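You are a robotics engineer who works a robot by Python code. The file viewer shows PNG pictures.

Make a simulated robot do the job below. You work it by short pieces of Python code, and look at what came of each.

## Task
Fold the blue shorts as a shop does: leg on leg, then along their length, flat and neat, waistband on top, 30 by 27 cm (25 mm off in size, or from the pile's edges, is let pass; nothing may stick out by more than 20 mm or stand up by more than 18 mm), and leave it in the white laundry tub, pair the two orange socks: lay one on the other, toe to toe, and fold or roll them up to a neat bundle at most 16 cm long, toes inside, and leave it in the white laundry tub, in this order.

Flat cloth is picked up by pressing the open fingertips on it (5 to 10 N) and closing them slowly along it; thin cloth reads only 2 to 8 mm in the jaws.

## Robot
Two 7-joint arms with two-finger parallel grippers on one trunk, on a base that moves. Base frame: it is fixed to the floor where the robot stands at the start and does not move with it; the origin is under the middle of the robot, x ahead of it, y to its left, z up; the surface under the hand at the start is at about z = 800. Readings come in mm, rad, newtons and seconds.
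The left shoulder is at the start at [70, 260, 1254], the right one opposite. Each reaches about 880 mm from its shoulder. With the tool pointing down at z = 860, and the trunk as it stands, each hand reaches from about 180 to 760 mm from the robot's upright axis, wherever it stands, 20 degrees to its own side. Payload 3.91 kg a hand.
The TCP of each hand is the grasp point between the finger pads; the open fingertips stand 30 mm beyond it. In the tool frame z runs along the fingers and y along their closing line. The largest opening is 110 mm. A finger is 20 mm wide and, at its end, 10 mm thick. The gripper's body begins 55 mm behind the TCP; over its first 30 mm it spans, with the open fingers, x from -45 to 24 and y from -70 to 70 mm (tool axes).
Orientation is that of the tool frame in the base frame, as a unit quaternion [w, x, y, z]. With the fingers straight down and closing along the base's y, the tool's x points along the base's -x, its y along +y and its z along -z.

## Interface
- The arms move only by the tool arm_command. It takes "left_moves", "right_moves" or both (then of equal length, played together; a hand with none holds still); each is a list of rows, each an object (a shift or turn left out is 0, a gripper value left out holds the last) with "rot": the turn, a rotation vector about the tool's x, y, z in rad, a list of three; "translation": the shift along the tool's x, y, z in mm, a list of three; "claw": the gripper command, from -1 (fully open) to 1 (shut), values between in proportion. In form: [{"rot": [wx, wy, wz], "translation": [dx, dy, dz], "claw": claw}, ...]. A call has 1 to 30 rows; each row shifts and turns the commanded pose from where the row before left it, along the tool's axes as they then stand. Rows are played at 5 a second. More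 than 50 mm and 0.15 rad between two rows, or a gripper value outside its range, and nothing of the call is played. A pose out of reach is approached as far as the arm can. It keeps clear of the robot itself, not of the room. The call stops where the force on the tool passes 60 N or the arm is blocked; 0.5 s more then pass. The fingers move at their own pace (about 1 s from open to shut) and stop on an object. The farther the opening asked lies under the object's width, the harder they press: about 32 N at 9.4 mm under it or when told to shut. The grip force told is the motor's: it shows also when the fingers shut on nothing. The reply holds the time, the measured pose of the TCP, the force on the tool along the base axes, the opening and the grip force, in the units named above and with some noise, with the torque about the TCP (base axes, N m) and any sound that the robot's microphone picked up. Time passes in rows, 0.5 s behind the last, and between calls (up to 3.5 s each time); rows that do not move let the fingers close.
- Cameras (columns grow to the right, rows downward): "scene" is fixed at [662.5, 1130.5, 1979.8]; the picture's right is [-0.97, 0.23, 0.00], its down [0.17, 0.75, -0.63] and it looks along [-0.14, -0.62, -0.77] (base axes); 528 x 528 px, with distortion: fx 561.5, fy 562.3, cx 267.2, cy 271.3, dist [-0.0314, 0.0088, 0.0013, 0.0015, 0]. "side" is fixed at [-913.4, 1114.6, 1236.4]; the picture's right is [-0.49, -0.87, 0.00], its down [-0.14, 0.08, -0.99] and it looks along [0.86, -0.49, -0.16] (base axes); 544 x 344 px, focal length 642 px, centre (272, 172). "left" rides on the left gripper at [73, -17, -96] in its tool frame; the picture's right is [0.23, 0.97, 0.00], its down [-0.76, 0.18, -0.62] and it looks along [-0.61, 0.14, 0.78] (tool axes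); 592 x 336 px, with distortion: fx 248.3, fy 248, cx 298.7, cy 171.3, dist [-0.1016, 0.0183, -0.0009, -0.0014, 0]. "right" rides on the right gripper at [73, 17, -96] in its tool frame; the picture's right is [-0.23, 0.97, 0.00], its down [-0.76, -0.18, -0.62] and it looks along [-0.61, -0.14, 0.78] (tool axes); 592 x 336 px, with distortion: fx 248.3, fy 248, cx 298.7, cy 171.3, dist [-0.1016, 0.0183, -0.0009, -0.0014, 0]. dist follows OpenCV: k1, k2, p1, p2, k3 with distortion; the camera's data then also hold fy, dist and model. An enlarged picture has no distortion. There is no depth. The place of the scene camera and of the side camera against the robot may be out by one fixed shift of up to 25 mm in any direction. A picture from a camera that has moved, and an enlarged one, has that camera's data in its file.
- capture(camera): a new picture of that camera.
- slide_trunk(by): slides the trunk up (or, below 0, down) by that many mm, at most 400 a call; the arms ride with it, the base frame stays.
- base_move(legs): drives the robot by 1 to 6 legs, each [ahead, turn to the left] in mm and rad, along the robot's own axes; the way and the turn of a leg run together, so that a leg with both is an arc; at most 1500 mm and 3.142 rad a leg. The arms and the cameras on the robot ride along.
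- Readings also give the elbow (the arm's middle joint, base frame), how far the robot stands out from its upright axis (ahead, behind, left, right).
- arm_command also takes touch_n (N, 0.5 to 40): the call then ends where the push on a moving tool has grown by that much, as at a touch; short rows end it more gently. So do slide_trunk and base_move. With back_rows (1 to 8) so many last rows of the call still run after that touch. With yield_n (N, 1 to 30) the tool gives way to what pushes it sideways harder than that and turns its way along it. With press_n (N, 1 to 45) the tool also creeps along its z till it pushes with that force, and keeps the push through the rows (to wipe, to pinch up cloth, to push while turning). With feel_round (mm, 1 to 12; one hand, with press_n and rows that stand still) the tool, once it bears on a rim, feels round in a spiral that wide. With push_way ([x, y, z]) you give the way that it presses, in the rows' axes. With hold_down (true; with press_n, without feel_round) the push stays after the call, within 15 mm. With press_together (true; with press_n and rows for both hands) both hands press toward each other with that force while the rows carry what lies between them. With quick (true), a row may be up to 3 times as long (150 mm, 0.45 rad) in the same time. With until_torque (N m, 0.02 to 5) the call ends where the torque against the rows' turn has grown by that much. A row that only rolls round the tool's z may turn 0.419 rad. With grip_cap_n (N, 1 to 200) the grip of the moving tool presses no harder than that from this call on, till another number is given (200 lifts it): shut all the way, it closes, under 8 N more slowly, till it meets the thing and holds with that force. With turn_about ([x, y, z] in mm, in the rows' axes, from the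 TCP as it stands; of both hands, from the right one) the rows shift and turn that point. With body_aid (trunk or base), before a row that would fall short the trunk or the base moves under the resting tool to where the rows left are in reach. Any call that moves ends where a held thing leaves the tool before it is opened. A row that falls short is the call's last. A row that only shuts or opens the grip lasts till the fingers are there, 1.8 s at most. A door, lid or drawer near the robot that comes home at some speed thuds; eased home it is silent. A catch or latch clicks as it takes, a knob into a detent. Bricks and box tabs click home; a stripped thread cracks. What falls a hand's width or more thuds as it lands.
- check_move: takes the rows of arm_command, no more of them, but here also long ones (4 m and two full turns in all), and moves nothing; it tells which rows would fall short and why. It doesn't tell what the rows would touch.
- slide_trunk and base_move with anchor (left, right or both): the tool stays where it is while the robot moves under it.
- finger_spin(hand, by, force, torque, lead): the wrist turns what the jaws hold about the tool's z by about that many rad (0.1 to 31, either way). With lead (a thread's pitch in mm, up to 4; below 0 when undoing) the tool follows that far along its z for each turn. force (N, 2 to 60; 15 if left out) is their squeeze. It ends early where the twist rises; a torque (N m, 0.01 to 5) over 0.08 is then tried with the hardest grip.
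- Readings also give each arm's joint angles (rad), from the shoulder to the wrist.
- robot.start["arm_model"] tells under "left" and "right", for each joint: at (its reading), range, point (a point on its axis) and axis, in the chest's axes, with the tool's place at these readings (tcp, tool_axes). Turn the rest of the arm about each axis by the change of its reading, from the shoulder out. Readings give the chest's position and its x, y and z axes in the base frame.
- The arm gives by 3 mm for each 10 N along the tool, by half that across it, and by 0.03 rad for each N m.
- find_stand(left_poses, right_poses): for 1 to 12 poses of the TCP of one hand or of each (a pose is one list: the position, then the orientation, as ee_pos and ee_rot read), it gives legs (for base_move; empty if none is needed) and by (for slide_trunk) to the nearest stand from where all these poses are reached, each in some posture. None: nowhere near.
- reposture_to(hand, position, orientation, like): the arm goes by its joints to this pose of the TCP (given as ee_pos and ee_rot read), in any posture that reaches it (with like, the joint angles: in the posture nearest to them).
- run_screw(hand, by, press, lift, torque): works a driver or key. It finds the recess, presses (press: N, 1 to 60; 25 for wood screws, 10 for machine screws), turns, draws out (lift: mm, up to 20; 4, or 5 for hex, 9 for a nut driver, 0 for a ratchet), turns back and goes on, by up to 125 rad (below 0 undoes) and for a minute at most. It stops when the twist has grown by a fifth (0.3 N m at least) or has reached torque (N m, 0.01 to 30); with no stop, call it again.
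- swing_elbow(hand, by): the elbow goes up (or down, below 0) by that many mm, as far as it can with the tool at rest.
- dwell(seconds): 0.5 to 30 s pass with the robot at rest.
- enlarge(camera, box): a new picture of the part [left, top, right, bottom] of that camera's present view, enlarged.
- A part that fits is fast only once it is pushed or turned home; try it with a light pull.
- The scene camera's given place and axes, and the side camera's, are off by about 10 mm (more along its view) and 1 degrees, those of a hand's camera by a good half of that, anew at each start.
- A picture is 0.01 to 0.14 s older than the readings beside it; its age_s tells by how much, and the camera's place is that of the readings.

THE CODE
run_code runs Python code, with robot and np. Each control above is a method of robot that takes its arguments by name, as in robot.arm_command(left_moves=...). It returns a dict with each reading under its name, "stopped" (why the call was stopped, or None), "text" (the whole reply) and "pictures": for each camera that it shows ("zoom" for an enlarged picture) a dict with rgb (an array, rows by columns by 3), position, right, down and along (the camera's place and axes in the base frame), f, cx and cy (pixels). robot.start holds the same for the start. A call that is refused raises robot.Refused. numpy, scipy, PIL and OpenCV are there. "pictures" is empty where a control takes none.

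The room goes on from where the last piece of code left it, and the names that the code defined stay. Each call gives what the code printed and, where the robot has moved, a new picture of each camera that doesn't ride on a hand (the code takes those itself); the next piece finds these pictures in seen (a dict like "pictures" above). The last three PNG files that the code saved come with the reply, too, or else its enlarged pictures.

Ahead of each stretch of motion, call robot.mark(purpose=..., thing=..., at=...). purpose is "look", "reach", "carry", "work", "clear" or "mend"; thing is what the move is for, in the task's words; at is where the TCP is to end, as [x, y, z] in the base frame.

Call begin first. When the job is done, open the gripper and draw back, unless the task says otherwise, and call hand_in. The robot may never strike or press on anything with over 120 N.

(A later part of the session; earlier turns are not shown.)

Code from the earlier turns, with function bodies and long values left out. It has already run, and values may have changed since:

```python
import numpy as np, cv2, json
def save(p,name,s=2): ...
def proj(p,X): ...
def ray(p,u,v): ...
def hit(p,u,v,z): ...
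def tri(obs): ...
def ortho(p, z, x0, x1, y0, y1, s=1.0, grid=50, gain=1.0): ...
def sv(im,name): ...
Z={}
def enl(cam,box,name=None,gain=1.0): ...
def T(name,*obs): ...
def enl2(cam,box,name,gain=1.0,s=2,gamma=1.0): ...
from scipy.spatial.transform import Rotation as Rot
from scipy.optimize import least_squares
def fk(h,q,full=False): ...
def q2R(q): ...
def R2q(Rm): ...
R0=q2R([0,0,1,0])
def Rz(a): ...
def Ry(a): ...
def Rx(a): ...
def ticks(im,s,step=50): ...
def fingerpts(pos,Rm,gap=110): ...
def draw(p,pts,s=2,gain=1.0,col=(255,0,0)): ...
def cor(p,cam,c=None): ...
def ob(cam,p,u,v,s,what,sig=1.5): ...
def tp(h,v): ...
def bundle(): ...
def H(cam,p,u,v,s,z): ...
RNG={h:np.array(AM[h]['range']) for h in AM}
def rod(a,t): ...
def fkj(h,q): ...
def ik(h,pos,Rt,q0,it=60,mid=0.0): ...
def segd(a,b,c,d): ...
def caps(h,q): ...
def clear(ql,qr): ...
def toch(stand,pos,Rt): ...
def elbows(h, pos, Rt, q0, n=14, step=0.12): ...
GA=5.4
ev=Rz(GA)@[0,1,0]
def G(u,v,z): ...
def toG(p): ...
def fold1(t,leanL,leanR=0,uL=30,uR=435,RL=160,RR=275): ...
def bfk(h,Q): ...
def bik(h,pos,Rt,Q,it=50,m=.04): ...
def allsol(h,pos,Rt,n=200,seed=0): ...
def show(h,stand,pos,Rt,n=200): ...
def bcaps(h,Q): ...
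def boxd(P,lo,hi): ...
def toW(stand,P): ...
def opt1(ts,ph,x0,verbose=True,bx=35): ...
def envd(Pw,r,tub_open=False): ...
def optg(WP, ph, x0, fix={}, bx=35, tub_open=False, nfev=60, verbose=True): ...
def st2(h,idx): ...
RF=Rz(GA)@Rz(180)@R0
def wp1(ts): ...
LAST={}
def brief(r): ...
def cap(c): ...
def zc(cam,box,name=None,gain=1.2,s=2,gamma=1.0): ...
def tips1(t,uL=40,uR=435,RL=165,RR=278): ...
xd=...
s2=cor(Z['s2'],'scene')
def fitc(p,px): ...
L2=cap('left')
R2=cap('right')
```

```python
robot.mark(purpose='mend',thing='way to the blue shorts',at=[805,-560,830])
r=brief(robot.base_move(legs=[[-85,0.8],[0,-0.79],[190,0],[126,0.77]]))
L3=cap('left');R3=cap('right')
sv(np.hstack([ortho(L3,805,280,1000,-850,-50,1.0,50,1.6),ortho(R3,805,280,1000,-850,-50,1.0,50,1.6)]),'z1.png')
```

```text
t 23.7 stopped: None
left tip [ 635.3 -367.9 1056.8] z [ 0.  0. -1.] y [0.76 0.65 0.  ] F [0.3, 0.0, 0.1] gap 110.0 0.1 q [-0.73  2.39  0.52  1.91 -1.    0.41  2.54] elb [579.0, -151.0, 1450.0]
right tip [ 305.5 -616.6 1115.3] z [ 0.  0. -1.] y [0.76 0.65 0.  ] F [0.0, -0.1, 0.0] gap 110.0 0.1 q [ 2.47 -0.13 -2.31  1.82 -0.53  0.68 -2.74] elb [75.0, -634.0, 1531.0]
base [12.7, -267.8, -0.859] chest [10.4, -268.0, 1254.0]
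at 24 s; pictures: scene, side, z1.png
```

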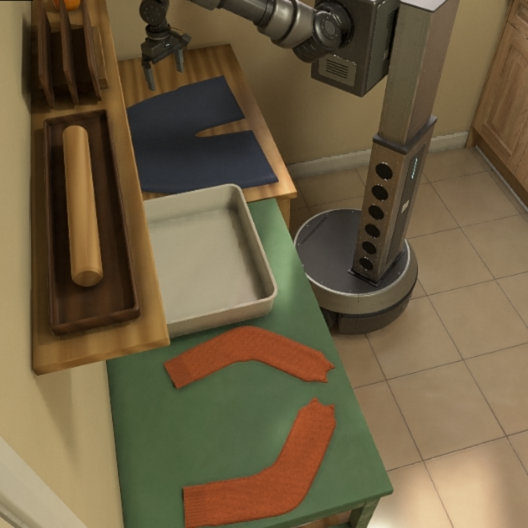

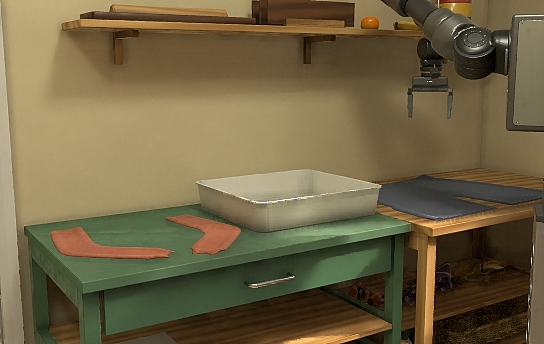

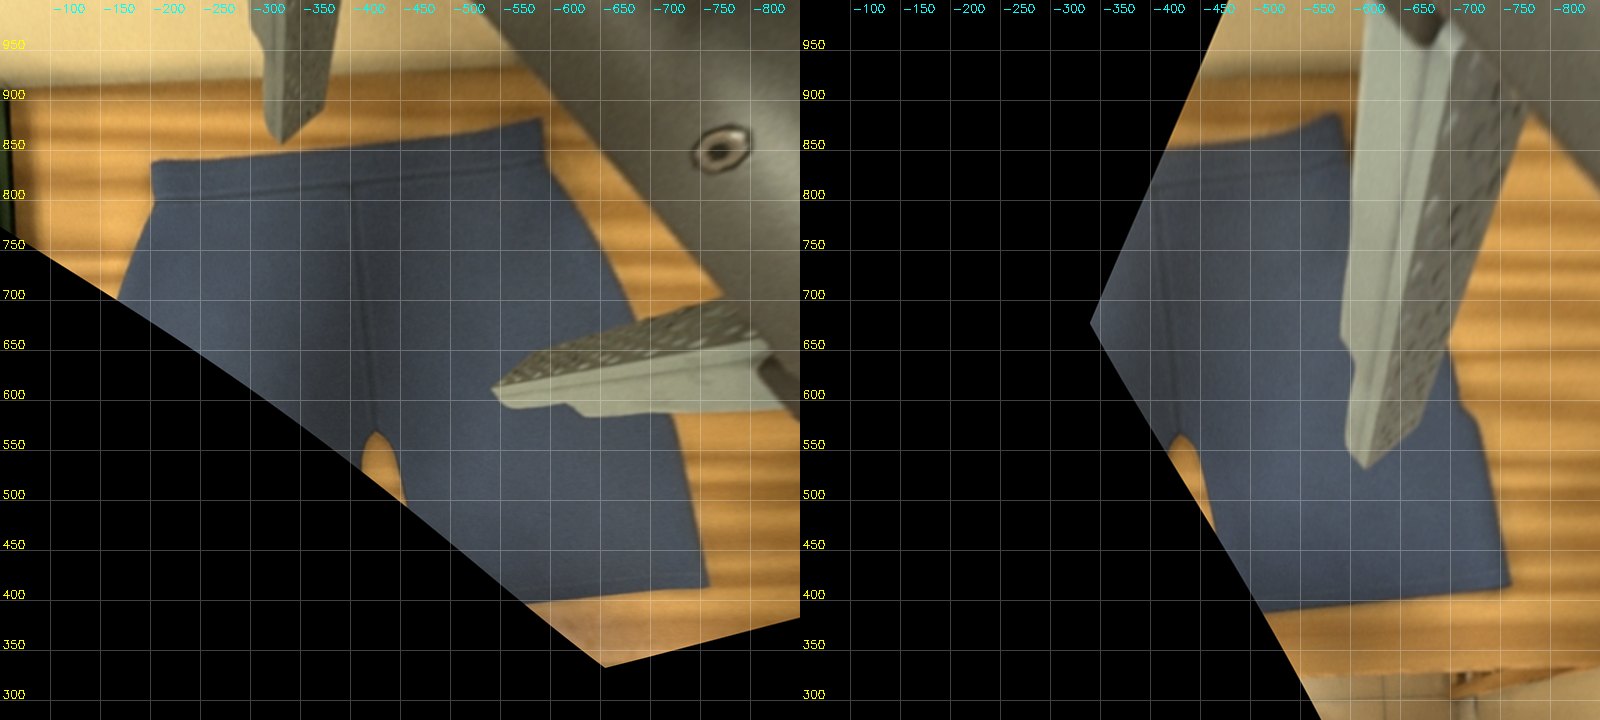

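```python
def stand_now():
    c=LAST['chest position']; a=np.array(LAST['chest axes'])[0]
    return (c[0],c[1],np.degrees(np.arctan2(a[1],a[0])),c[2])
print(stand_now())
def tips1(t,uL=36,uR=437,RL=163,RR=280):
    a=np.pi*t
    return G(uL,-RL*np.cos(a),802+12*t+0.7*RL*np.sin(a)),G(uR,-RR*np.cos(a),802+12*t+0.7*RR*np.sin(a))
ts,ph=[0,.25,.5,.5,.75,1],[0,0,0,1,1,1]
xe,ie=optg(wp1(ts),ph,xd,{'by':-268,'hd':-49.3},bx=10)
# self-motion for the left grasp pose
for cz in(1050,1120):
  for lean in(20,28):
    stand=(10,-268,-49.3,cz); Rl=Ry(-lean)@RF; print(cz,lean)
    show('left',stand,tips1(0)[0]-Rl[:,2]*30,Rl,300)
```

```text
(10.4, -268.0, np.float64(-49.24582250804153), 1254.0)
cost 18.0 by -268 cz [1066. 1058.] hd [-49.  -1.] clear [187. 208. 187. 148.  55.  54.]
left err [0. 0. 0. 0. 0. 0.] rot [[-0.0, -26.0, -1.0], [-2.0, -2.0, -0.0], [4.0, 1.0, 0.0], [-27.0, -22.0, 0.0], [-8.0, -9.0, 0.0], [-2.0, -5.0, 0.0]] env [59. 36. 35. 85. 63. 55.]
[[ 1.73  0.28 -2.32  0.64 -1.1   0.21 -0.15]
 [ 1.96  0.5  -2.27  0.9  -1.14  0.34 -0.16]
 [ 2.19  0.79 -2.32  1.26 -1.22  0.3  -0.17]
 [ 1.77 -0.16 -2.09  0.68 -0.38  0.27 -0.13]
 [ 1.84 -0.08 -2.3   0.7  -0.49  0.6  -0.13]
 [ 1.73  0.01 -2.32  0.72 -0.44  0.59 -0.19]]
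right err [0. 0. 0. 0. 0. 0.] rot [[0.0, -8.0, -0.0], [4.0, -11.0, -0.0], [23.0, -15.0, 0.0], [-3.0, 2.0, 0.0], [4.0, 0.0, 0.0], [25.0, 5.0, -0.0]] env [192. 269. 292. 277. 185.  76.]
[[ 1.8  -0.17 -2.01  1.   -1.14  0.4  -1.29]
 [ 2.11 -0.16 -1.91  1.25 -1.13  0.56 -1.02]
 [ 2.2  -0.17 -1.66  1.55 -0.88  0.57 -0.49]
 [ 2.5   0.31 -1.99  2.06 -1.22  0.77 -0.04]
 [ 2.27 -0.1  -1.74  1.82 -1.22  0.64  0.27]
 [ 1.84 -0.21 -1.71  1.69 -1.22  0.3   0.25]]
1050 20
   left [ 1.12  0.24 -0.16  0.85  0.08 -1.71 -2.38] elbow [ 542. -358.  918.]
   left [ 1.15  0.26 -0.07  0.81 -0.39 -1.7  -1.99] elbow [ 550. -353.  927.]
   left [ 1.16  0.2  -0.25  0.76  0.58 -1.68 -2.8 ] elbow [ 535. -375.  930.]
   left [ 1.26  0.3  -0.11  0.6  -0.87 -1.59 -1.54] elbow [ 566. -350.  969.]
   left [ 1.35  0.08 -0.04  0.36  1.06 -1.35  2.96] elbow [ 518. -418.  999.]
   left [1.61 0.22 2.31 0.07 1.08 0.88 1.89] elbow [ 570. -359. 1042.]
   left [ 1.54  0.28 -0.67  0.09 -1.08 -1.05 -1.25] elbow [ 559. -376. 1064.]
   left [1.72 0.04 2.19 0.55 0.93 0.65 1.66] elbow [ 528. -409. 1089.]
1050 28
   left [ 1.04  0.27 -0.26  1.01  0.11 -1.69 -2.33] elbow [ 540. -341.  890.]
   left [ 1.06  0.28 -0.17  0.99 -0.35 -1.68 -1.96] elbow [ 546. -338.  897.]
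   left [ 1.08  0.24 -0.37  0.93  0.63 -1.66 -2.76] elbow [ 533. -358.  900.]
   left [ 1.14  0.31 -0.15  0.85 -0.85 -1.63 -1.52] elbow [ 559. -339.  926.]
   left [ 1.19  0.1  -0.25  0.66  1.16 -1.45  2.96] elbow [ 513. -405.  939.]
   left [ 1.33  0.36 -0.47  0.59 -1.23 -1.34 -1.04] elbow [ 575. -342.  990.]
   left [ 1.33 -0.02  0.25  0.47  1.32 -0.97  2.62] elbow [ 498. -435.  990.]
   left [ 1.43 -0.06  0.74  0.44  1.33 -0.52  2.41] elbow [ 497. -440. 1021.]
   left [ 1.53 -0.11  1.26  0.56  1.25 -0.08  2.14] elbow [ 492. -446. 1043.]
   left [ 1.53  0.35 -1.16  0.44 -1.33 -0.75 -0.72] elbow [ 570. -360. 1046.]
   left [ 1.61  0.33 -1.62  0.47 -1.32 -0.36 -0.52] elbow [ 562. -371. 1064.]
   left [ 1.63 -0.15  1.71  0.75  1.04  0.24  1.84] elbow [ 480. -455. 1069.]
   left [ 1.71  0.3  -2.12  0.61 -1.2   0.03 -0.25] elbow [ 559. -373. 1087.]
   left [ 1.83 -0.11  2.38  0.97  0.46  0.52  1.27] elbow [ 479. -447. 1127.]
1120 20
   left [ 1.05  0.22 -0.15  0.77  0.09 -1.56 -2.37] elbow [ 532. -354.  962.]
   left [ 1.08  0.27 -0.13  0.73 -0.38 -1.54 -1.95] elbow [ 545. -344.  975.]
   left [ 1.11  0.15 -0.15  0.64  0.61 -1.49 -2.85] elbow [ 520. -381.  980.]
   left [ 1.23  0.32 -0.31  0.47 -0.84 -1.34 -1.48] elbow [ 565. -346. 1027.]
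   left [1.49 0.21 2.31 0.07 0.94 0.82 1.82] elbow [ 566. -359. 1071.]
   left [1.63 0.04 2.32 0.59 0.71 0.64 1.52] elbow [ 527. -413. 1122.]
1120 28
   left [ 0.96  0.25 -0.27  0.93  0.19 -1.54 -2.36] elbow [ 526. -338.  934.]
   left [ 0.98  0.29 -0.24  0.92 -0.29 -1.54 -1.94] elbow [ 538. -327.  942.]
   left [ 1.01  0.16 -0.26  0.8   0.74 -1.46 -2.88] elbow [ 511. -370.  948.]
   left [ 1.07  0.34 -0.3   0.8  -0.75 -1.45 -1.49] elbow [ 556. -326.  973.]
   left [ 1.13  0.03  0.01  0.59  1.07 -1.17  2.96] elbow [ 494. -412.  987.]
   left [ 1.26  0.38 -0.68  0.57 -1.09 -1.13 -1.04] elbow [ 572. -337. 1034.]
   left [ 1.28 -0.05  0.53  0.44  1.19 -0.7   2.64] elbow [ 493. -433. 1036.]
   left [ 1.38 -0.07  1.06  0.45  1.18 -0.25  2.35] elbow [ 497. -437. 1064.]
   left [ 1.42  0.35 -1.21  0.44 -1.19 -0.7  -0.75] elbow [ 567. -360. 1075.]
   left [ 1.47 -0.11  1.51  0.6   1.06  0.08  2.05] elbow [ 490. -446. 1082.]
   left [ 1.51  0.31 -1.67  0.44 -1.19 -0.32 -0.52] elbow [ 558. -375. 1093.]
   left [ 1.61  0.28 -2.21  0.59 -1.07  0.06 -0.18] elbow [ 556. -380. 1115.]
   left [ 1.61 -0.13  2.05  0.81  0.71  0.37  1.61] elbow [ 482. -454. 1120.]
   left [ 1.73 -0.07  2.52  0.92  0.27  0.49  1.19] elbow [ 493. -444. 1155.]
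at 24 s; pictures: none, as the robot has not moved
```

```python
def simpath(h,qa,qb,stand,n=11,qo=None):
    s=np.linspace(0,1,n)[:,None]; Q=np.array(qa)*(1-s)+np.array(qb)*s
    p,Rt,pts,C,rad=bcaps(h,Q); Cw=toW(stand,C); ed=envd(Cw,rad); pw=toW(stand,p)
    ln=pw[0]*(1-s)+pw[-1]*s; d=(pw[-1]-pw[0]); d/=np.linalg.norm(d)
    for i in range(n):
        print(np.round(pw[i]),'off',round(np.linalg.norm(np.cross(pw[i]-pw[0],d))),'elb',np.round(toW(stand,pts[i,3])),'env',round(ed[i].min()),'low',round((Cw[i,:,2]-rad).min()))
stand=(10.4,-268,-49.25,1154)
ql0=np.array(LAST['left_joint angles'])
for qb in([1.75,0.35,-2.2,0.9,-1.1,0.2,-0.2],[1.2,0.3,-0.3,1.1,-0.5,-1.8,-1.9],[1.9,0.8,-2.3,1.6,-1.1,0.1,-0.2]):
    print(qb); simpath('left',ql0,qb,stand)
```

```text
[1.75, 0.35, -2.2, 0.9, -1.1, 0.2, -0.2]
[ 635. -368.  987.] off 0 elb [ 578. -151. 1350.] env 99 low 957
[ 715. -272. 1004.] off 116 elb [ 569.  -52. 1339.] env 33 low 974
[ 751. -183.  976.] off 196 elb [ 558.   26. 1294.] env 24 low 946
[ 754. -135.  908.] off 250 elb [ 554.   70. 1224.] env 58 low 879
[ 736. -141.  824.] off 285 elb [ 559.   74. 1146.] env -19 low 795
[ 709. -197.  751.] off 300 elb [ 573.   38. 1079.] env 1 low 722
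[ 681. -281.  705.] off 294 elb [ 593.  -30. 1037.] env 64 low 677
[ 664. -370.  693.] off 269 elb [ 610. -117. 1030.] env 93 low 665
[ 669. -452.  716.] off 221 elb [ 616. -208. 1059.] env 145 low 687
[ 701. -522.  778.] off 136 elb [ 604. -292. 1120.] env 120 low 748
[ 752. -581.  893.] off 0 elb [ 569. -356. 1201.] env 106 low 864
[1.2, 0.3, -0.3, 1.1, -0.5, -1.8, -1.9]
[ 635. -368.  987.] off 0 elb [ 578. -151. 1350.] env 99 low 957
[ 734. -344. 1038.] off 100 elb [ 574.  -61. 1335.] env 44 low 1009
[ 818. -295. 1078.] off 202 elb [ 566.   12. 1293.] env 7 low 1051
[ 882. -235. 1092.] off 290 elb [ 560.   59. 1229.] env 1 low 1066
[ 926. -186. 1074.] off 348 elb [ 559.   73. 1155.] env -41 low 1046
[ 953. -170. 1032.] off 373 elb [ 565.   53. 1082.] env -69 low 996
[ 964. -198.  984.] off 362 elb [ 574.    2. 1023.] env -79 low 949
[ 958. -268.  950.] off 319 elb [585. -74. 986.] env -69 low 924
[ 932. -369.  947.] off 243 elb [ 589. -165.  979.] env -39 low 921
[ 883. -479.  983.] off 135 elb [ 583. -261. 1001.] env 15 low 943
[ 810. -580. 1052.] off 0 elb [ 560. -349. 1050.] env 73 low 992
[1.9, 0.8, -2.3, 1.6, -1.1, 0.1, -0.2]
[ 635. -368.  987.] off 0 elb [ 578. -151. 1350.] env 99 low 957
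[ 697. -275. 1008.] off 113 elb [ 564.  -61. 1353.] env 50 low 978
[ 721. -193.  994.] off 195 elb [ 549.   15. 1325.] env 31 low 964
[ 718. -144.  947.] off 239 elb [ 540.   66. 1274.] env 56 low 918
[ 700. -139.  886.] off 246 elb [ 542.   88. 1211.] env 47 low 856
[ 676. -174.  828.] off 222 elb [ 556.   78. 1153.] env -15 low 799
[ 651. -231.  789.] off 185 elb [ 578.   40. 1111.] env 38 low 760
[ 633. -292.  771.] off 150 elb [ 603.  -16. 1096.] env 116 low 742
[ 632. -343.  776.] off 118 elb [ 623.  -80. 1111.] env 161 low 746
[ 654. -378.  803.] off 73 elb [ 632. -142. 1157.] env 120 low 773
[ 704. -393.  860.] off 0 elb [ 624. -190. 1225.] env 80 low 830
at 24 s; pictures: none, as the robot has not moved
```

```python
def pathcost(x,qa,rep=False):
    qb=x[:7]; cz=x[7]*100; stand=(10.4,-268,-49.25,cz)
    s=np.linspace(0,1,17)[:,None]; Q=qa*(1-s)+qb*s
    p,Rt,pts,C,rad=bcaps('left',Q); Cw=toW(stand,C); ed=envd(Cw,rad).min(1); pw=toW(stand,p)
    d=pw[-1]-pw[0]; tt=np.clip((pw-pw[0])@d/(d@d),0,1); off=np.linalg.norm(pw-pw[0]-tt[:,None]*d,axis=1)
    sink=min(pw[0,2],pw[-1,2])-pw[:,2]; low=(Cw[:,:,2]-rad).min(1)
    Rw=Rz(stand[2])@Rt[-1]; e=np.degrees(Rot.from_matrix(Rw@(Ry(-25)@RF).T).as_rotvec())
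    lo,hi=RNG['left'].T
    r=[np.maximum(off-180,0)/2,np.maximum(sink-35,0)/2,np.minimum(ed-45,0)/2,np.minimum(low-850,0)/2,(pw[-1]-[800,-560,900])/40,e/20,(np.maximum(lo+.2-qb,0)+np.maximum(qb-hi+.2,0))*30,[(cz-1100)/60]]
    if rep: print('off',off.max().round(),'sink',sink.max().round(),'env',ed.min().round(),'low',low.min().round(),'end',pw[-1].round(),'rot',e.round(),'q',qb.round(2),'cz',round(cz))
    return np.concatenate([np.ravel(a) for a in r])
res=[]
for qb in([1.75,0.35,-2.2,0.9,-1.1,0.2,-0.2],[1.2,0.3,-0.3,1.1,-0.5,-1.8,-1.9],[1.9,0.8,-2.3,1.6,-1.1,0.1,-0.2],[1.2,0.8,-1.2,1.9,-1.1,-.8,-0.2],[0.5,0.5,-0.3,1.9,-.5,-1.5,0.5]):
    s=least_squares(pathcost,np.r_[qb,12.0],args=(ql0,),max_nfev=100); print(round(s.cost,1),end=' '); pathcost(s.x,ql0,True); res.append(s)
```

```text
6.2 off 180.0 sink 32.0 env 45.0 low 853.0 end [ 732. -520.  911.] rot [-55.  -2. -16.] q [ 0.96  1.09 -0.87  1.79 -0.62 -0.34 -0.44] cz 1087
5.6 off 180.0 sink 12.0 env 45.0 low 866.0 end [ 767. -496.  915.] rot [-45. -22. -21.] q [ 0.69  1.05 -0.72  1.78 -0.36 -0.58 -0.95] cz 1134
6.6 off 180.0 sink 35.0 env 54.0 low 850.0 end [ 732. -524.  913.] rot [-59.  -2. -16.] q [ 1.05  1.13 -1.03  1.79 -0.49 -0.3  -0.4 ] cz 1078
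5.6 off 180.0 sink 12.0 env 45.0 low 866.0 end [ 767. -496.  915.] rot [-45. -22. -21.] q [ 0.69  1.05 -0.72  1.78 -0.36 -0.58 -0.95] cz 1134
5.6 off 180.0 sink 12.0 env 45.0 low 866.0 end [ 767. -496.  915.] rot [-45. -22. -21.] q [ 0.69  1.05 -0.72  1.78 -0.36 -0.58 -0.95] cz 1134
at 24 s; pictures: none, as the robot has not moved
```

```python
def pathcost2(x,qa,rep=False):
    r=pathcost(np.r_[x,10.84],qa,rep); stand=(10.4,-268,-49.25,1084)
    s=np.linspace(0,1,17)[:,None]; p=bfk('left',qa*(1-s)+x*s)[0]
    o=np.linalg.norm(p-(p[0]*(1-s)+p[-1]*s),axis=1)
    if rep: print('samefrac',o.max())
    return np.r_[r,np.maximum(o-188,0)/2]
s=least_squares(pathcost2,res[0].x[:7],args=(ql0,),max_nfev=200); pathcost2(s.x,ql0,True); qvia=s.x
simpath('left',ql0,qvia,(10.4,-268,-49.25,1084))
# row helpers
CMD={}
def pose(h): return np.array(LAST[h+'_ee_pos'],float),q2R(LAST[h+'_ee_rot'])
def claw(g): return float(np.clip(1-g/55.,-1,1))
def mkrows(p,Rm,wps):
    rows=[]
    for w in wps:
        p2,R2=w[0],w[1]
        row={'translation':[float(v) for v in Rm.T@(p2-p)],'rot':[float(v) for v in Rot.from_matrix(Rm.T@R2).as_rotvec()]}
        if len(w)>2 and w[2] is not None: row['claw']=claw(w[2])
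        rows.append(row); p,Rm=p2,R2
    return rows
def slerp(Ra,Rb,s): return Ra@Rot.from_rotvec(Rot.from_matrix(Ra.T@Rb).as_rotvec()*s).as_matrix()
def tcp(tip,Rm): return np.array(tip,float)-Rm[:,2]*30
def tipof(p,Rm): return p+Rm[:,2]*30
def ease(n,k=0.5):
    s=np.arange(1,n+1)/n; return (1-k)*s+k*(3*s*s-2*s**3)
def line(h,tip,Rb,n,gap=None,via=None,start=None,k=0.5):
    p,Ra=start if start is not None else CMD.get(h,pose(h)); a=tipof(p,Ra); b=np.array(tip,float); out=[]
    for s in ease(n,k):
        t=a*(1-s)+b*s if via is None else a*(1-s)**2+2*s*(1-s)*np.array(via,float)+b*s*s
        Rm=slerp(Ra,Rb,s); out.append((tcp(t,Rm),Rm,gap))
    return out
def args(W):
    return {h+'_moves':mkrows(*CMD.get(h,pose(h)),W[h]) for h in W}
def chk(**W):
    a=args(W)
    for k,v in a.items(): print(k,len(v),'max step',round(max(np.linalg.norm(r['translation']) for r in v),1),round(max(np.linalg.norm(r['rot']) for r in v),3))
    print(robot.check_move(**a)['text'])
def go(W,**kw):
    r=brief(robot.arm_command(**args(W),**kw))
    for h in W:
        if r['stopped'] or 'press_n' in kw: CMD.pop(h,None)
        else:
            CMD[h]=(W[h][-1][0],W[h][-1][1]); e=np.linalg.norm(CMD[h][0]-pose(h)[0])
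            if e>4: print(h,'OFF by',round(e,1))
    extra=[l for l in r['text'].split('\n') if not l.startswith(('t:','left_','right_','trunk','robot x','stands','chest'))]
    if extra: print(extra)
    return r
RR0=Ry(-10)@RF
print(np.degrees(Rot.from_matrix(pose('right')[1].T@RR0).as_rotvec()))
chk(right=line('right',G(437,-305,860+170),RR0,20,gap=70))
```

```text
off 180.0 sink 24.0 env 45.0 low 855.0 end [ 763. -490.  914.] rot [-49. -19. -23.] q [ 0.89  1.16 -0.88  1.83 -0.42 -0.48 -0.76] cz 1084
samefrac 188.04827707738258
[ 635. -368.  917.] off 0 elb [ 578. -151. 1280.] env 104 low 887
[ 684. -336.  938.] off 61 elb [ 572.  -88. 1281.] env 101 low 908
[ 721. -304.  949.] off 111 elb [ 563.  -31. 1267.] env 87 low 920
[ 750. -277.  950.] off 149 elb [ 556.   16. 1240.] env 88 low 921
[ 771. -262.  941.] off 172 elb [ 551.   52. 1202.] env 97 low 913
[ 785. -262.  926.] off 180 elb [ 550.   72. 1159.] env 93 low 899
[ 793. -279.  909.] off 174 elb [ 554.   78. 1113.] env 91 low 882
[ 796. -313.  896.] off 152 elb [ 563.   68. 1069.] env 80 low 870
[ 793. -363.  890.] off 115 elb [ 575.   43. 1032.] env 80 low 858
[ 782. -423.  896.] off 64 elb [ 589.    6. 1005.] env 59 low 856
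[ 763. -490.  914.] off 0 elb [604. -41. 991.] env 45 low 871
[-11.42204899   4.58955039 125.03840209]
right_moves 20 max step 12.7 0.137
every row is in reach
at 24 s; pictures: scene, side
```

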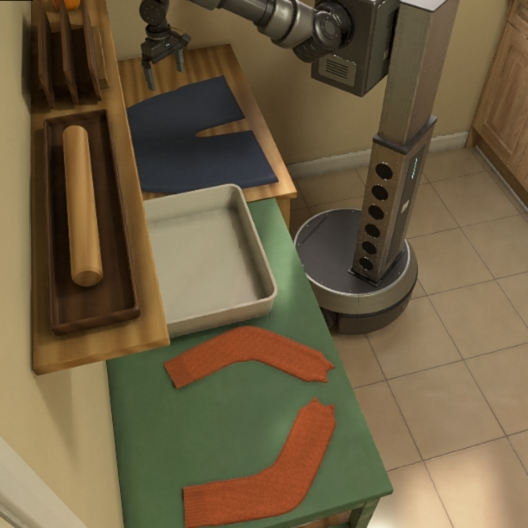

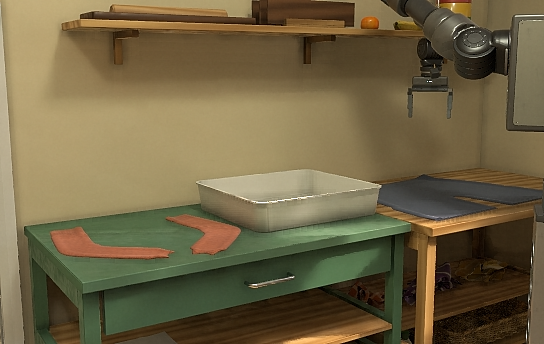

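```python
robot.mark(purpose='reach',thing='blue shorts, waist corner',at=[805,-560,830])
r=brief(robot.slide_trunk(by=-150))
stand=stand_now(); p,Rt=fk('left',qvia); pw=toW(stand,p); Rw=Rz(stand[2])@Rt
print(pw,R2q(Rw))
r=brief(robot.reposture_to(hand='left',position=[float(v) for v in pw],orientation=R2q(Rw),like=[float(v) for v in qvia]))
CMD.clear()
RL0=Ry(-28)@RF
chk(left=line('left',G(30,-178,850),RL0,14,gap=70),right=line('right',G(437,-300,850),RR0,14,gap=70))
```

```text
t 26.2 stopped: None
left tip [ 635.3 -367.9  907.3] z [ 0.  0. -1.] y [0.76 0.65 0.  ] F [-0.1, -0.3, -0.1] gap 110.0 0.1 q [-0.73  2.39  0.52  1.91 -1.    0.42  2.54] elb [578.0, -151.0, 1300.0]
right tip [ 305.4 -616.1  965.9] z [ 0.  0. -1.] y [0.76 0.65 0.  ] F [0.5, 0.2, -0.3] gap 110.0 0.0 q [ 2.47 -0.13 -2.31  1.82 -0.53  0.68 -2.74] elb [75.0, -634.0, 1382.0]
base [12.7, -267.8, -0.859] chest [10.6, -267.7, 1103.9]
[ 762.85842761 -489.55471155  934.38855017] [0.4574613717318735, 0.8256539170138218, -0.058943429956146556, 0.32488517164981595]
t 30.2 stopped: None
left tip [ 777.5 -513.7  922.8] z [ 0.48 -0.8  -0.37] y [-0.4  -0.57  0.72] F [0.0, 0.0, 0.4] gap 110.0 0.1 q [ 0.87  1.16 -0.86  1.83 -0.42 -0.47 -0.78] elb [603.0, -40.0, 1007.0]
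right tip [ 305.9 -616.3  965.1] z [ 0.  0. -1.] y [0.76 0.65 0.  ] F [0.1, 0.1, 0.0] gap 110.0 0.0 q [ 2.46 -0.13 -2.31  1.82 -0.53  0.68 -2.74] elb [75.0, -634.0, 1381.0]
base [12.7, -267.8, -0.859] chest [10.8, -267.6, 1103.8]
left_moves 14 max step 11.1 0.088
right_moves 14 max step 19.1 0.195
every row is in reach
at 30 s; pictures: scene, side
```

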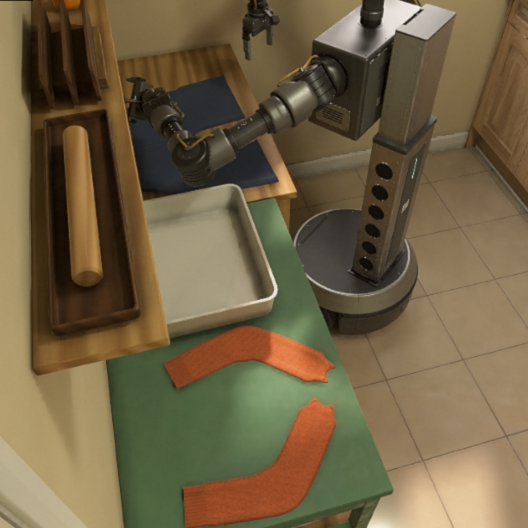

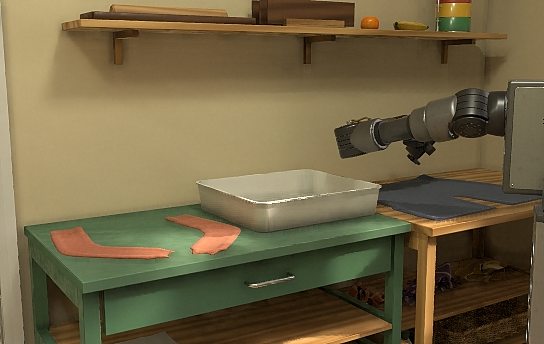

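```python
RL0=Ry(-28)@RF; RR0=Ry(-8)@RF
WL=line('left',G(23,-169,842),RL0,20,gap=64); WR=line('right',G(440,-296,842),RR0,20,gap=64)
chk(left=WL+line('left',G(23,-169,803),RL0,3,start=WL[-1][:2]),right=WR+line('right',G(440,-296,800),RR0,3,start=WR[-1][:2]))
robot.mark(purpose='reach',thing='blue shorts, right side seam at waist and hem',at=[float(v) for v in tcp(G(440,-296,802),RR0)])
r=go({'left':WL,'right':WR})
L4=cap('left');R4=cap('right')
save(np.clip(L4['rgb']*1.4,0,255).astype(np.uint8),'left.png');save(np.clip(R4['rgb']*1.4,0,255).astype(np.uint8),'right.png')
sv(np.hstack([ortho(L4,808,720,940,-700,-450,3,25,1.6),ortho(R4,805,340,560,-850,-600,3,25,1.6)]),'z1.png')
```

```text
left_moves 23 max step 15.9 0.062
right_moves 23 max step 17.1 0.137
every row is in reach
t 34.7 stopped: None
left tip [ 844.3 -569.2  841.9] z [ 0.47  0.   -0.88] y [ 0.08 -1.    0.04] F [0.7, 0.5, 0.3] gap 64.4 0.2 q [ 1.52  0.29 -1.14  0.24 -1.19 -0.74 -0.91] elb [555.9, -380.0, 1100.0]
right tip [ 441.1 -734.9  842. ] z [ 0.14  0.   -0.99] y [ 0.09 -1.    0.01] F [-0.5, 0.8, 0.2] gap 64.4 0.1 q [ 1.86 -0.17 -2.18  1.03 -0.98  0.52 -1.2 ] elb [161.0, -704.0, 1191.0]
base [12.7, -267.8, -0.859] chest [10.4, -268.3, 1103.4]
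["left joints allow a turn about the tool's z of: [2.094, -6.283]", "right joints allow a turn about the tool's z of: [4.538, -2.094]", 'stops so far: 3']
at 35 s; pictures: scene, side, left.png, right.png, z1.png
```

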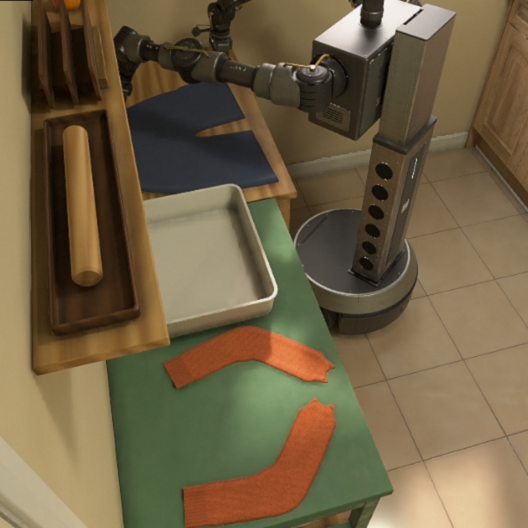

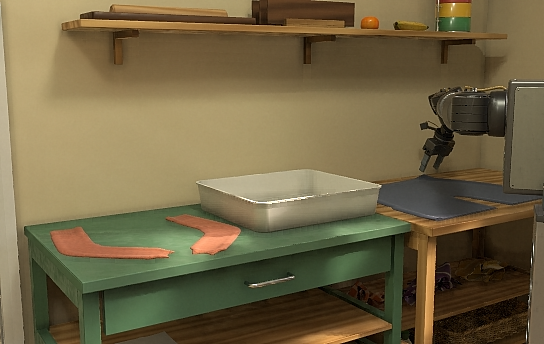

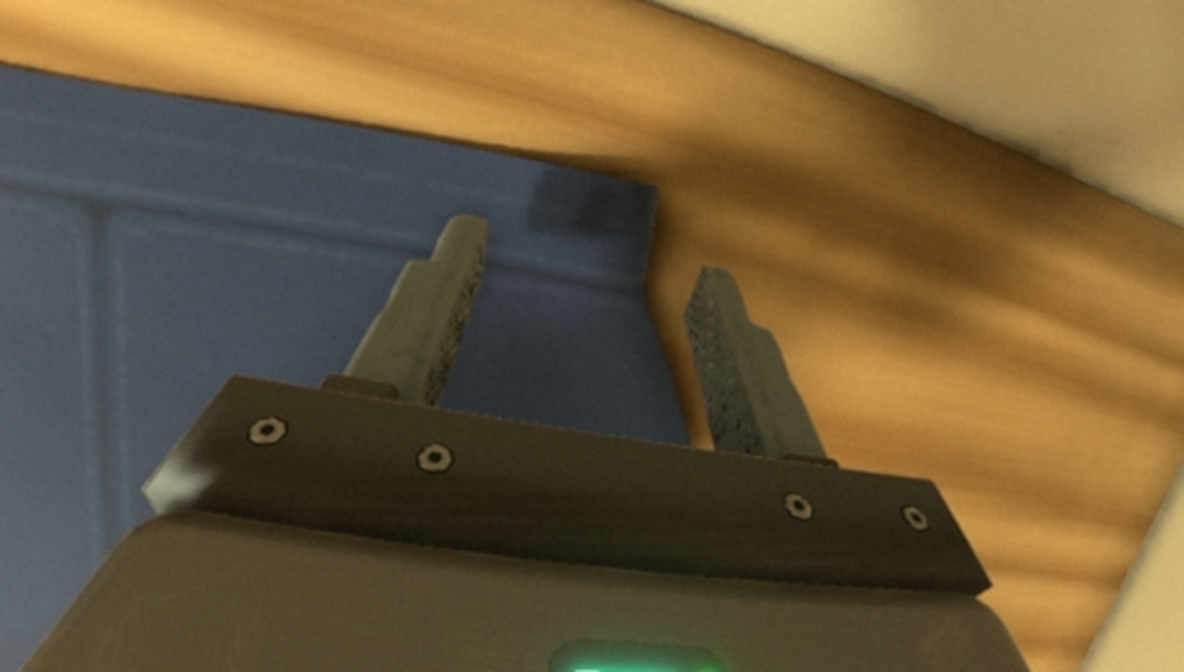

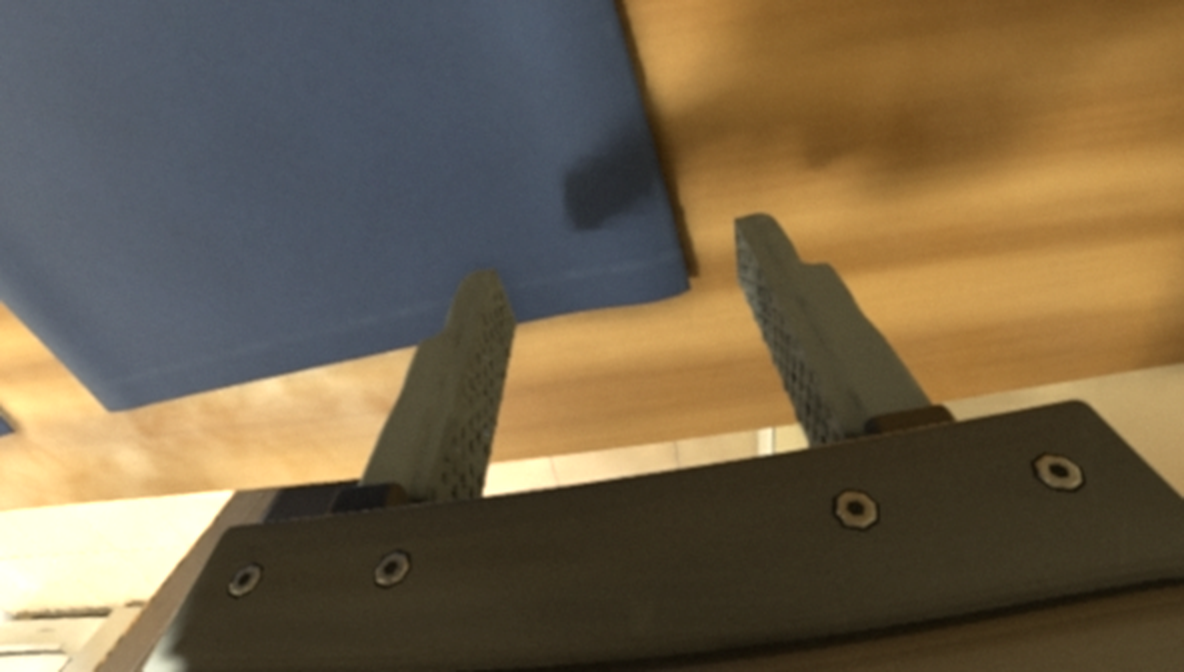

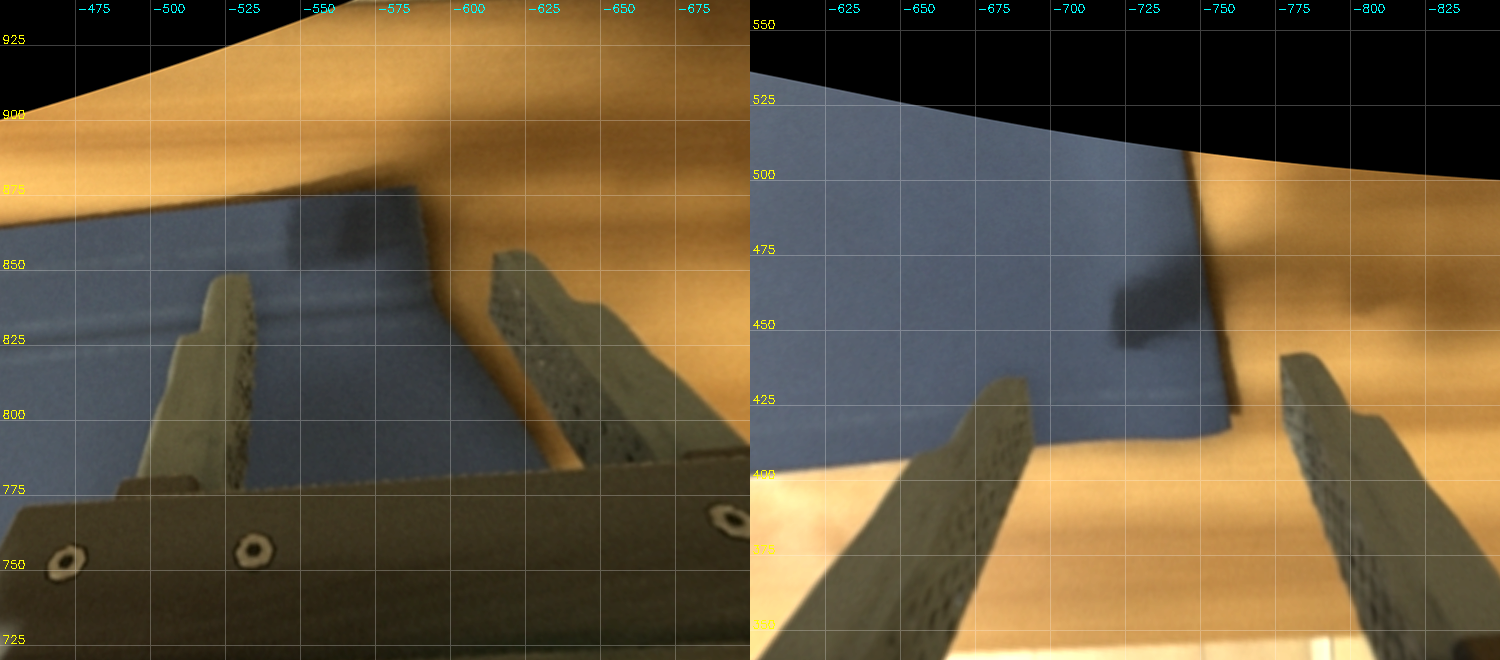

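```python
def GR(lean=0,roll=0,yaw=0): return Rz(GA+yaw)@Rx(roll)@Ry(-lean)@Rz(180)@R0
RL0=GR(33,1.3); RR0=GR(8,1.3)
print(RL0[:,1],RR0[:,1])
WL=line('left',G(20,-171,812),RL0,4); WR=line('right',G(440,-298,808),RR0,4)
chk(left=WL+line('left',G(20,-171,802),RL0,2,start=WL[-1][:2]),right=WR+line('right',G(440,-298,798),RR0,2,start=WR[-1][:2]))
r=go({'left':WL,'right':WR})
def still(h,n,gap=None):
    p,Rm=CMD.get(h,pose(h)); return [(p,Rm,gap)]*n
r=go({'left':still('left',6),'right':still('right',6)},press_n=7)
print(r['text'])
L5=cap('left');R5=cap('right')
def two(name='z1.png',g=1.4,s=1.5):
    a,b=cap('left'),cap('right'); save(np.clip(np.vstack([a['rgb'],b['rgb']])*g,0,255).astype(np.uint8),name,s); return a,b
two()
```

```text
[ 0.09408409 -0.99530572 -0.02268733] [ 0.09408409 -0.99530572 -0.02268733]
left_moves 6 max step 9.4 0.033
right_moves 6 max step 10.1 0.011
every row is in reach
t 35.9 stopped: None
left tip [ 848.6 -569.9  811.2] z [ 0.54  0.08 -0.84] y [ 0.1  -0.99 -0.03] F [-0.2, 0.3, 0.1] gap 64.4 0.0 q [ 1.45  0.26 -1.1   0.25 -1.06 -0.87 -0.98] elb [549.0, -387.0, 1073.0]
right tip [ 441.9 -737.5  808. ] z [ 0.13  0.04 -0.99] y [ 0.09 -1.   -0.03] F [-0.1, 0.2, -0.2] gap 64.4 0.1 q [ 1.78 -0.18 -2.21  0.97 -0.94  0.53 -1.23] elb [165.0, -707.0, 1165.0]
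base [12.7, -267.8, -0.859] chest [11.1, -267.9, 1104.7]
["left joints allow a turn about the tool's z of: [1.92, -6.283]", "right joints allow a turn about the tool's z of: [4.712, -2.094]", 'stops so far: 3']
t 37.4 stopped: None
left tip [ 851.  -569.5  807.5] z [ 0.54  0.08 -0.84] y [ 0.1  -0.99 -0.03] F [-2.0, 0.0, 4.2] gap 64.4 0.1 q [ 1.44  0.24 -1.08  0.19 -0.99 -0.88 -1.06] elb [544.0, -393.0, 1073.0]
right tip [ 442.  -737.3  802.4] z [ 0.13  0.04 -0.99] y [ 0.09 -1.   -0.03] F [-1.5, 0.4, 7.3] gap 64.4 0.1 q [ 1.77 -0.18 -2.22  0.95 -0.94  0.53 -1.24] elb [167.0, -706.0, 1159.0]
base [12.7, -267.8, -0.859] chest [9.2, -267.0, 1104.8]
["left joints allow a turn about the tool's z of: [1.92, -6.109]", "right joints allow a turn about the tool's z of: [4.712, -2.094]", 'stops so far: 3']
t: 37.4
left_ee_pos: [834.9, -571.9, 832.7]
left_ee_rot: [-0.028, 0.958, 0.044, 0.282]
left_force: [-2.0, 0.0, 4.2]
left_mean force: [-1.14, 0.3, 2.67]
left_ft_torque: [0.07, 0.06, 0.04]
left_finger_gap: 64.4
left_finger_force: 0.1
left_joint angles: [1.445, 0.237, -1.077, 0.19, -0.99, -0.878, -1.058]
left_elbow: [544.0, -393.0, 1073.0]
right_ee_pos: [438.0, -738.6, 832.1]
right_ee_rot: [-0.018, 0.997, 0.044, 0.068]
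right_force: [-1.5, 0.4, 7.3]
right_mean force: [-0.54, 0.04, 3.33]
right_ft_torque: [0.2, 0.06, 0.03]
right_finger_gap: 64.4
right_finger_force: 0.1
right_joint angles: [1.77, -0.182, -2.217, 0.949, -0.935, 0.534, -1.236]
right_elbow: [167.0, -706.0, 1159.0]
left joints allow a turn about the tool's z of: [1.92, -6.109]
right joints allow a turn about the tool's z of: [4.712, -2.094]
trunk travel left (down, up): [-614.0, 326.0]
robot x, y, heading: [12.7, -267.8, -0.859]
stands out: [820.0, 280.0, 470.0, 330.0]
chest position: [9.2, -267.0, 1104.8]
chest axes: [[0.6528, -0.7575, 0.0014], [0.7575, 0.6528, 0.0005], [-0.0013, 0.0008, 1.0]]
stops so far: 3
at 37 s; pictures: scene, side, z1.png
```

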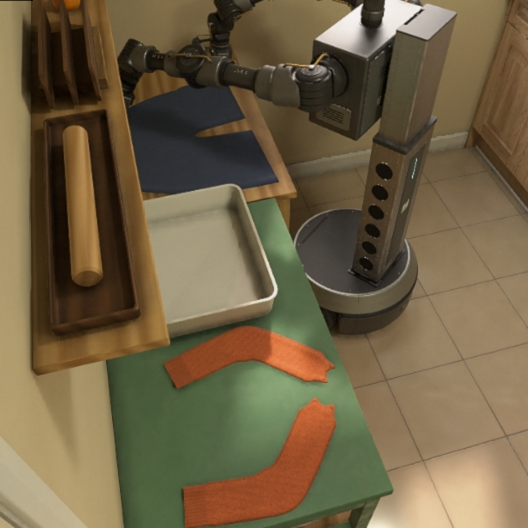

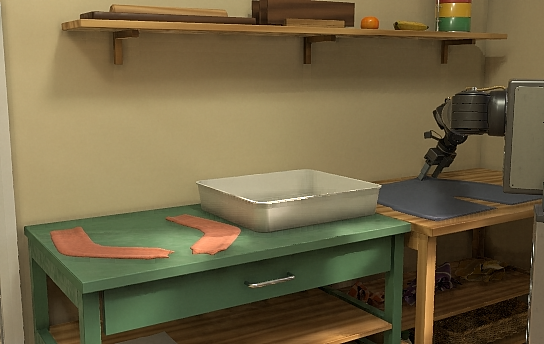

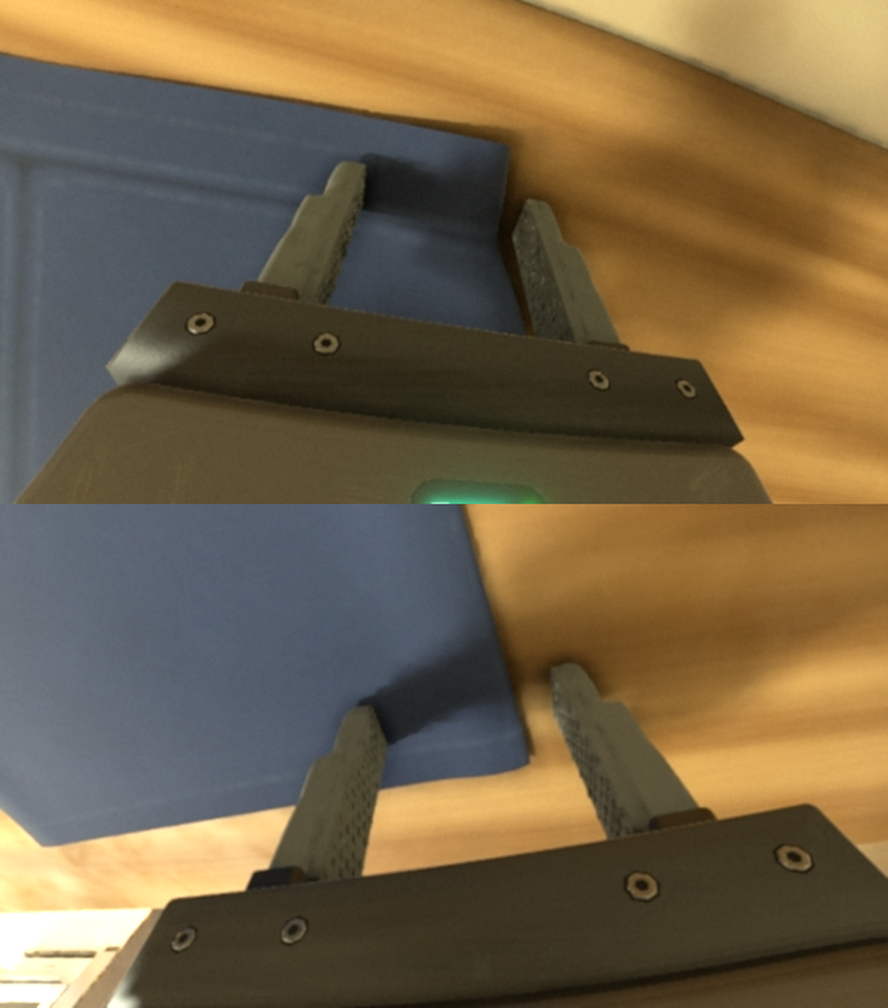

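```python
def pinch(h,g0,shift,gaps=None,pre=1,post=4):
    p,Rm=CMD.get(h,pose(h)); shift=np.array(shift,float)
    if gaps is None: gaps=list(np.arange(g0-5,12,-5))+[0]
    W=[(p,Rm,None)]*pre
    for g in gaps: W.append((p+shift*(g0-max(g,4))/g0,Rm,g))
    return W+[(W[-1][0],Rm,0)]*post
robot.mark(purpose='reach',thing='blue shorts, pinch right side seam',at=[float(v) for v in pose('right')[0]+ev*30])
r=go({'left':pinch('left',64,ev*32),'right':pinch('right',64,ev*32)},press_n=7)
two()
a=zc('side',[390,130,480,200],'z2.png',1.4)
```

```text
t 41.0 stopped: None
left tip [ 849.5 -540.9  808.3] z [ 0.55  0.07 -0.83] y [ 0.09 -1.   -0.02] F [-1.3, -2.2, 8.2] gap 7.0 9.2 q [ 1.41  0.39 -1.14  0.52 -1.21 -0.88 -0.77] elb [576.0, -345.0, 1059.0]
right tip [ 439.2 -708.2  804.3] z [ 0.14  0.03 -0.99] y [ 0.09 -1.   -0.02] F [0.0, -1.5, 7.7] gap 10.9 28.0 q [ 1.79 -0.17 -2.15  1.08 -0.95  0.43 -1.15] elb [164.0, -708.0, 1168.0]
base [12.7, -267.8, -0.859] chest [8.9, -267.3, 1104.7]
["left joints allow a turn about the tool's z of: [2.967, -6.283]", "right joints allow a turn about the tool's z of: [4.538, -2.094]", 'stops so far: 3']
at 41 s; pictures: scene, side, z1.png, z2.png
```

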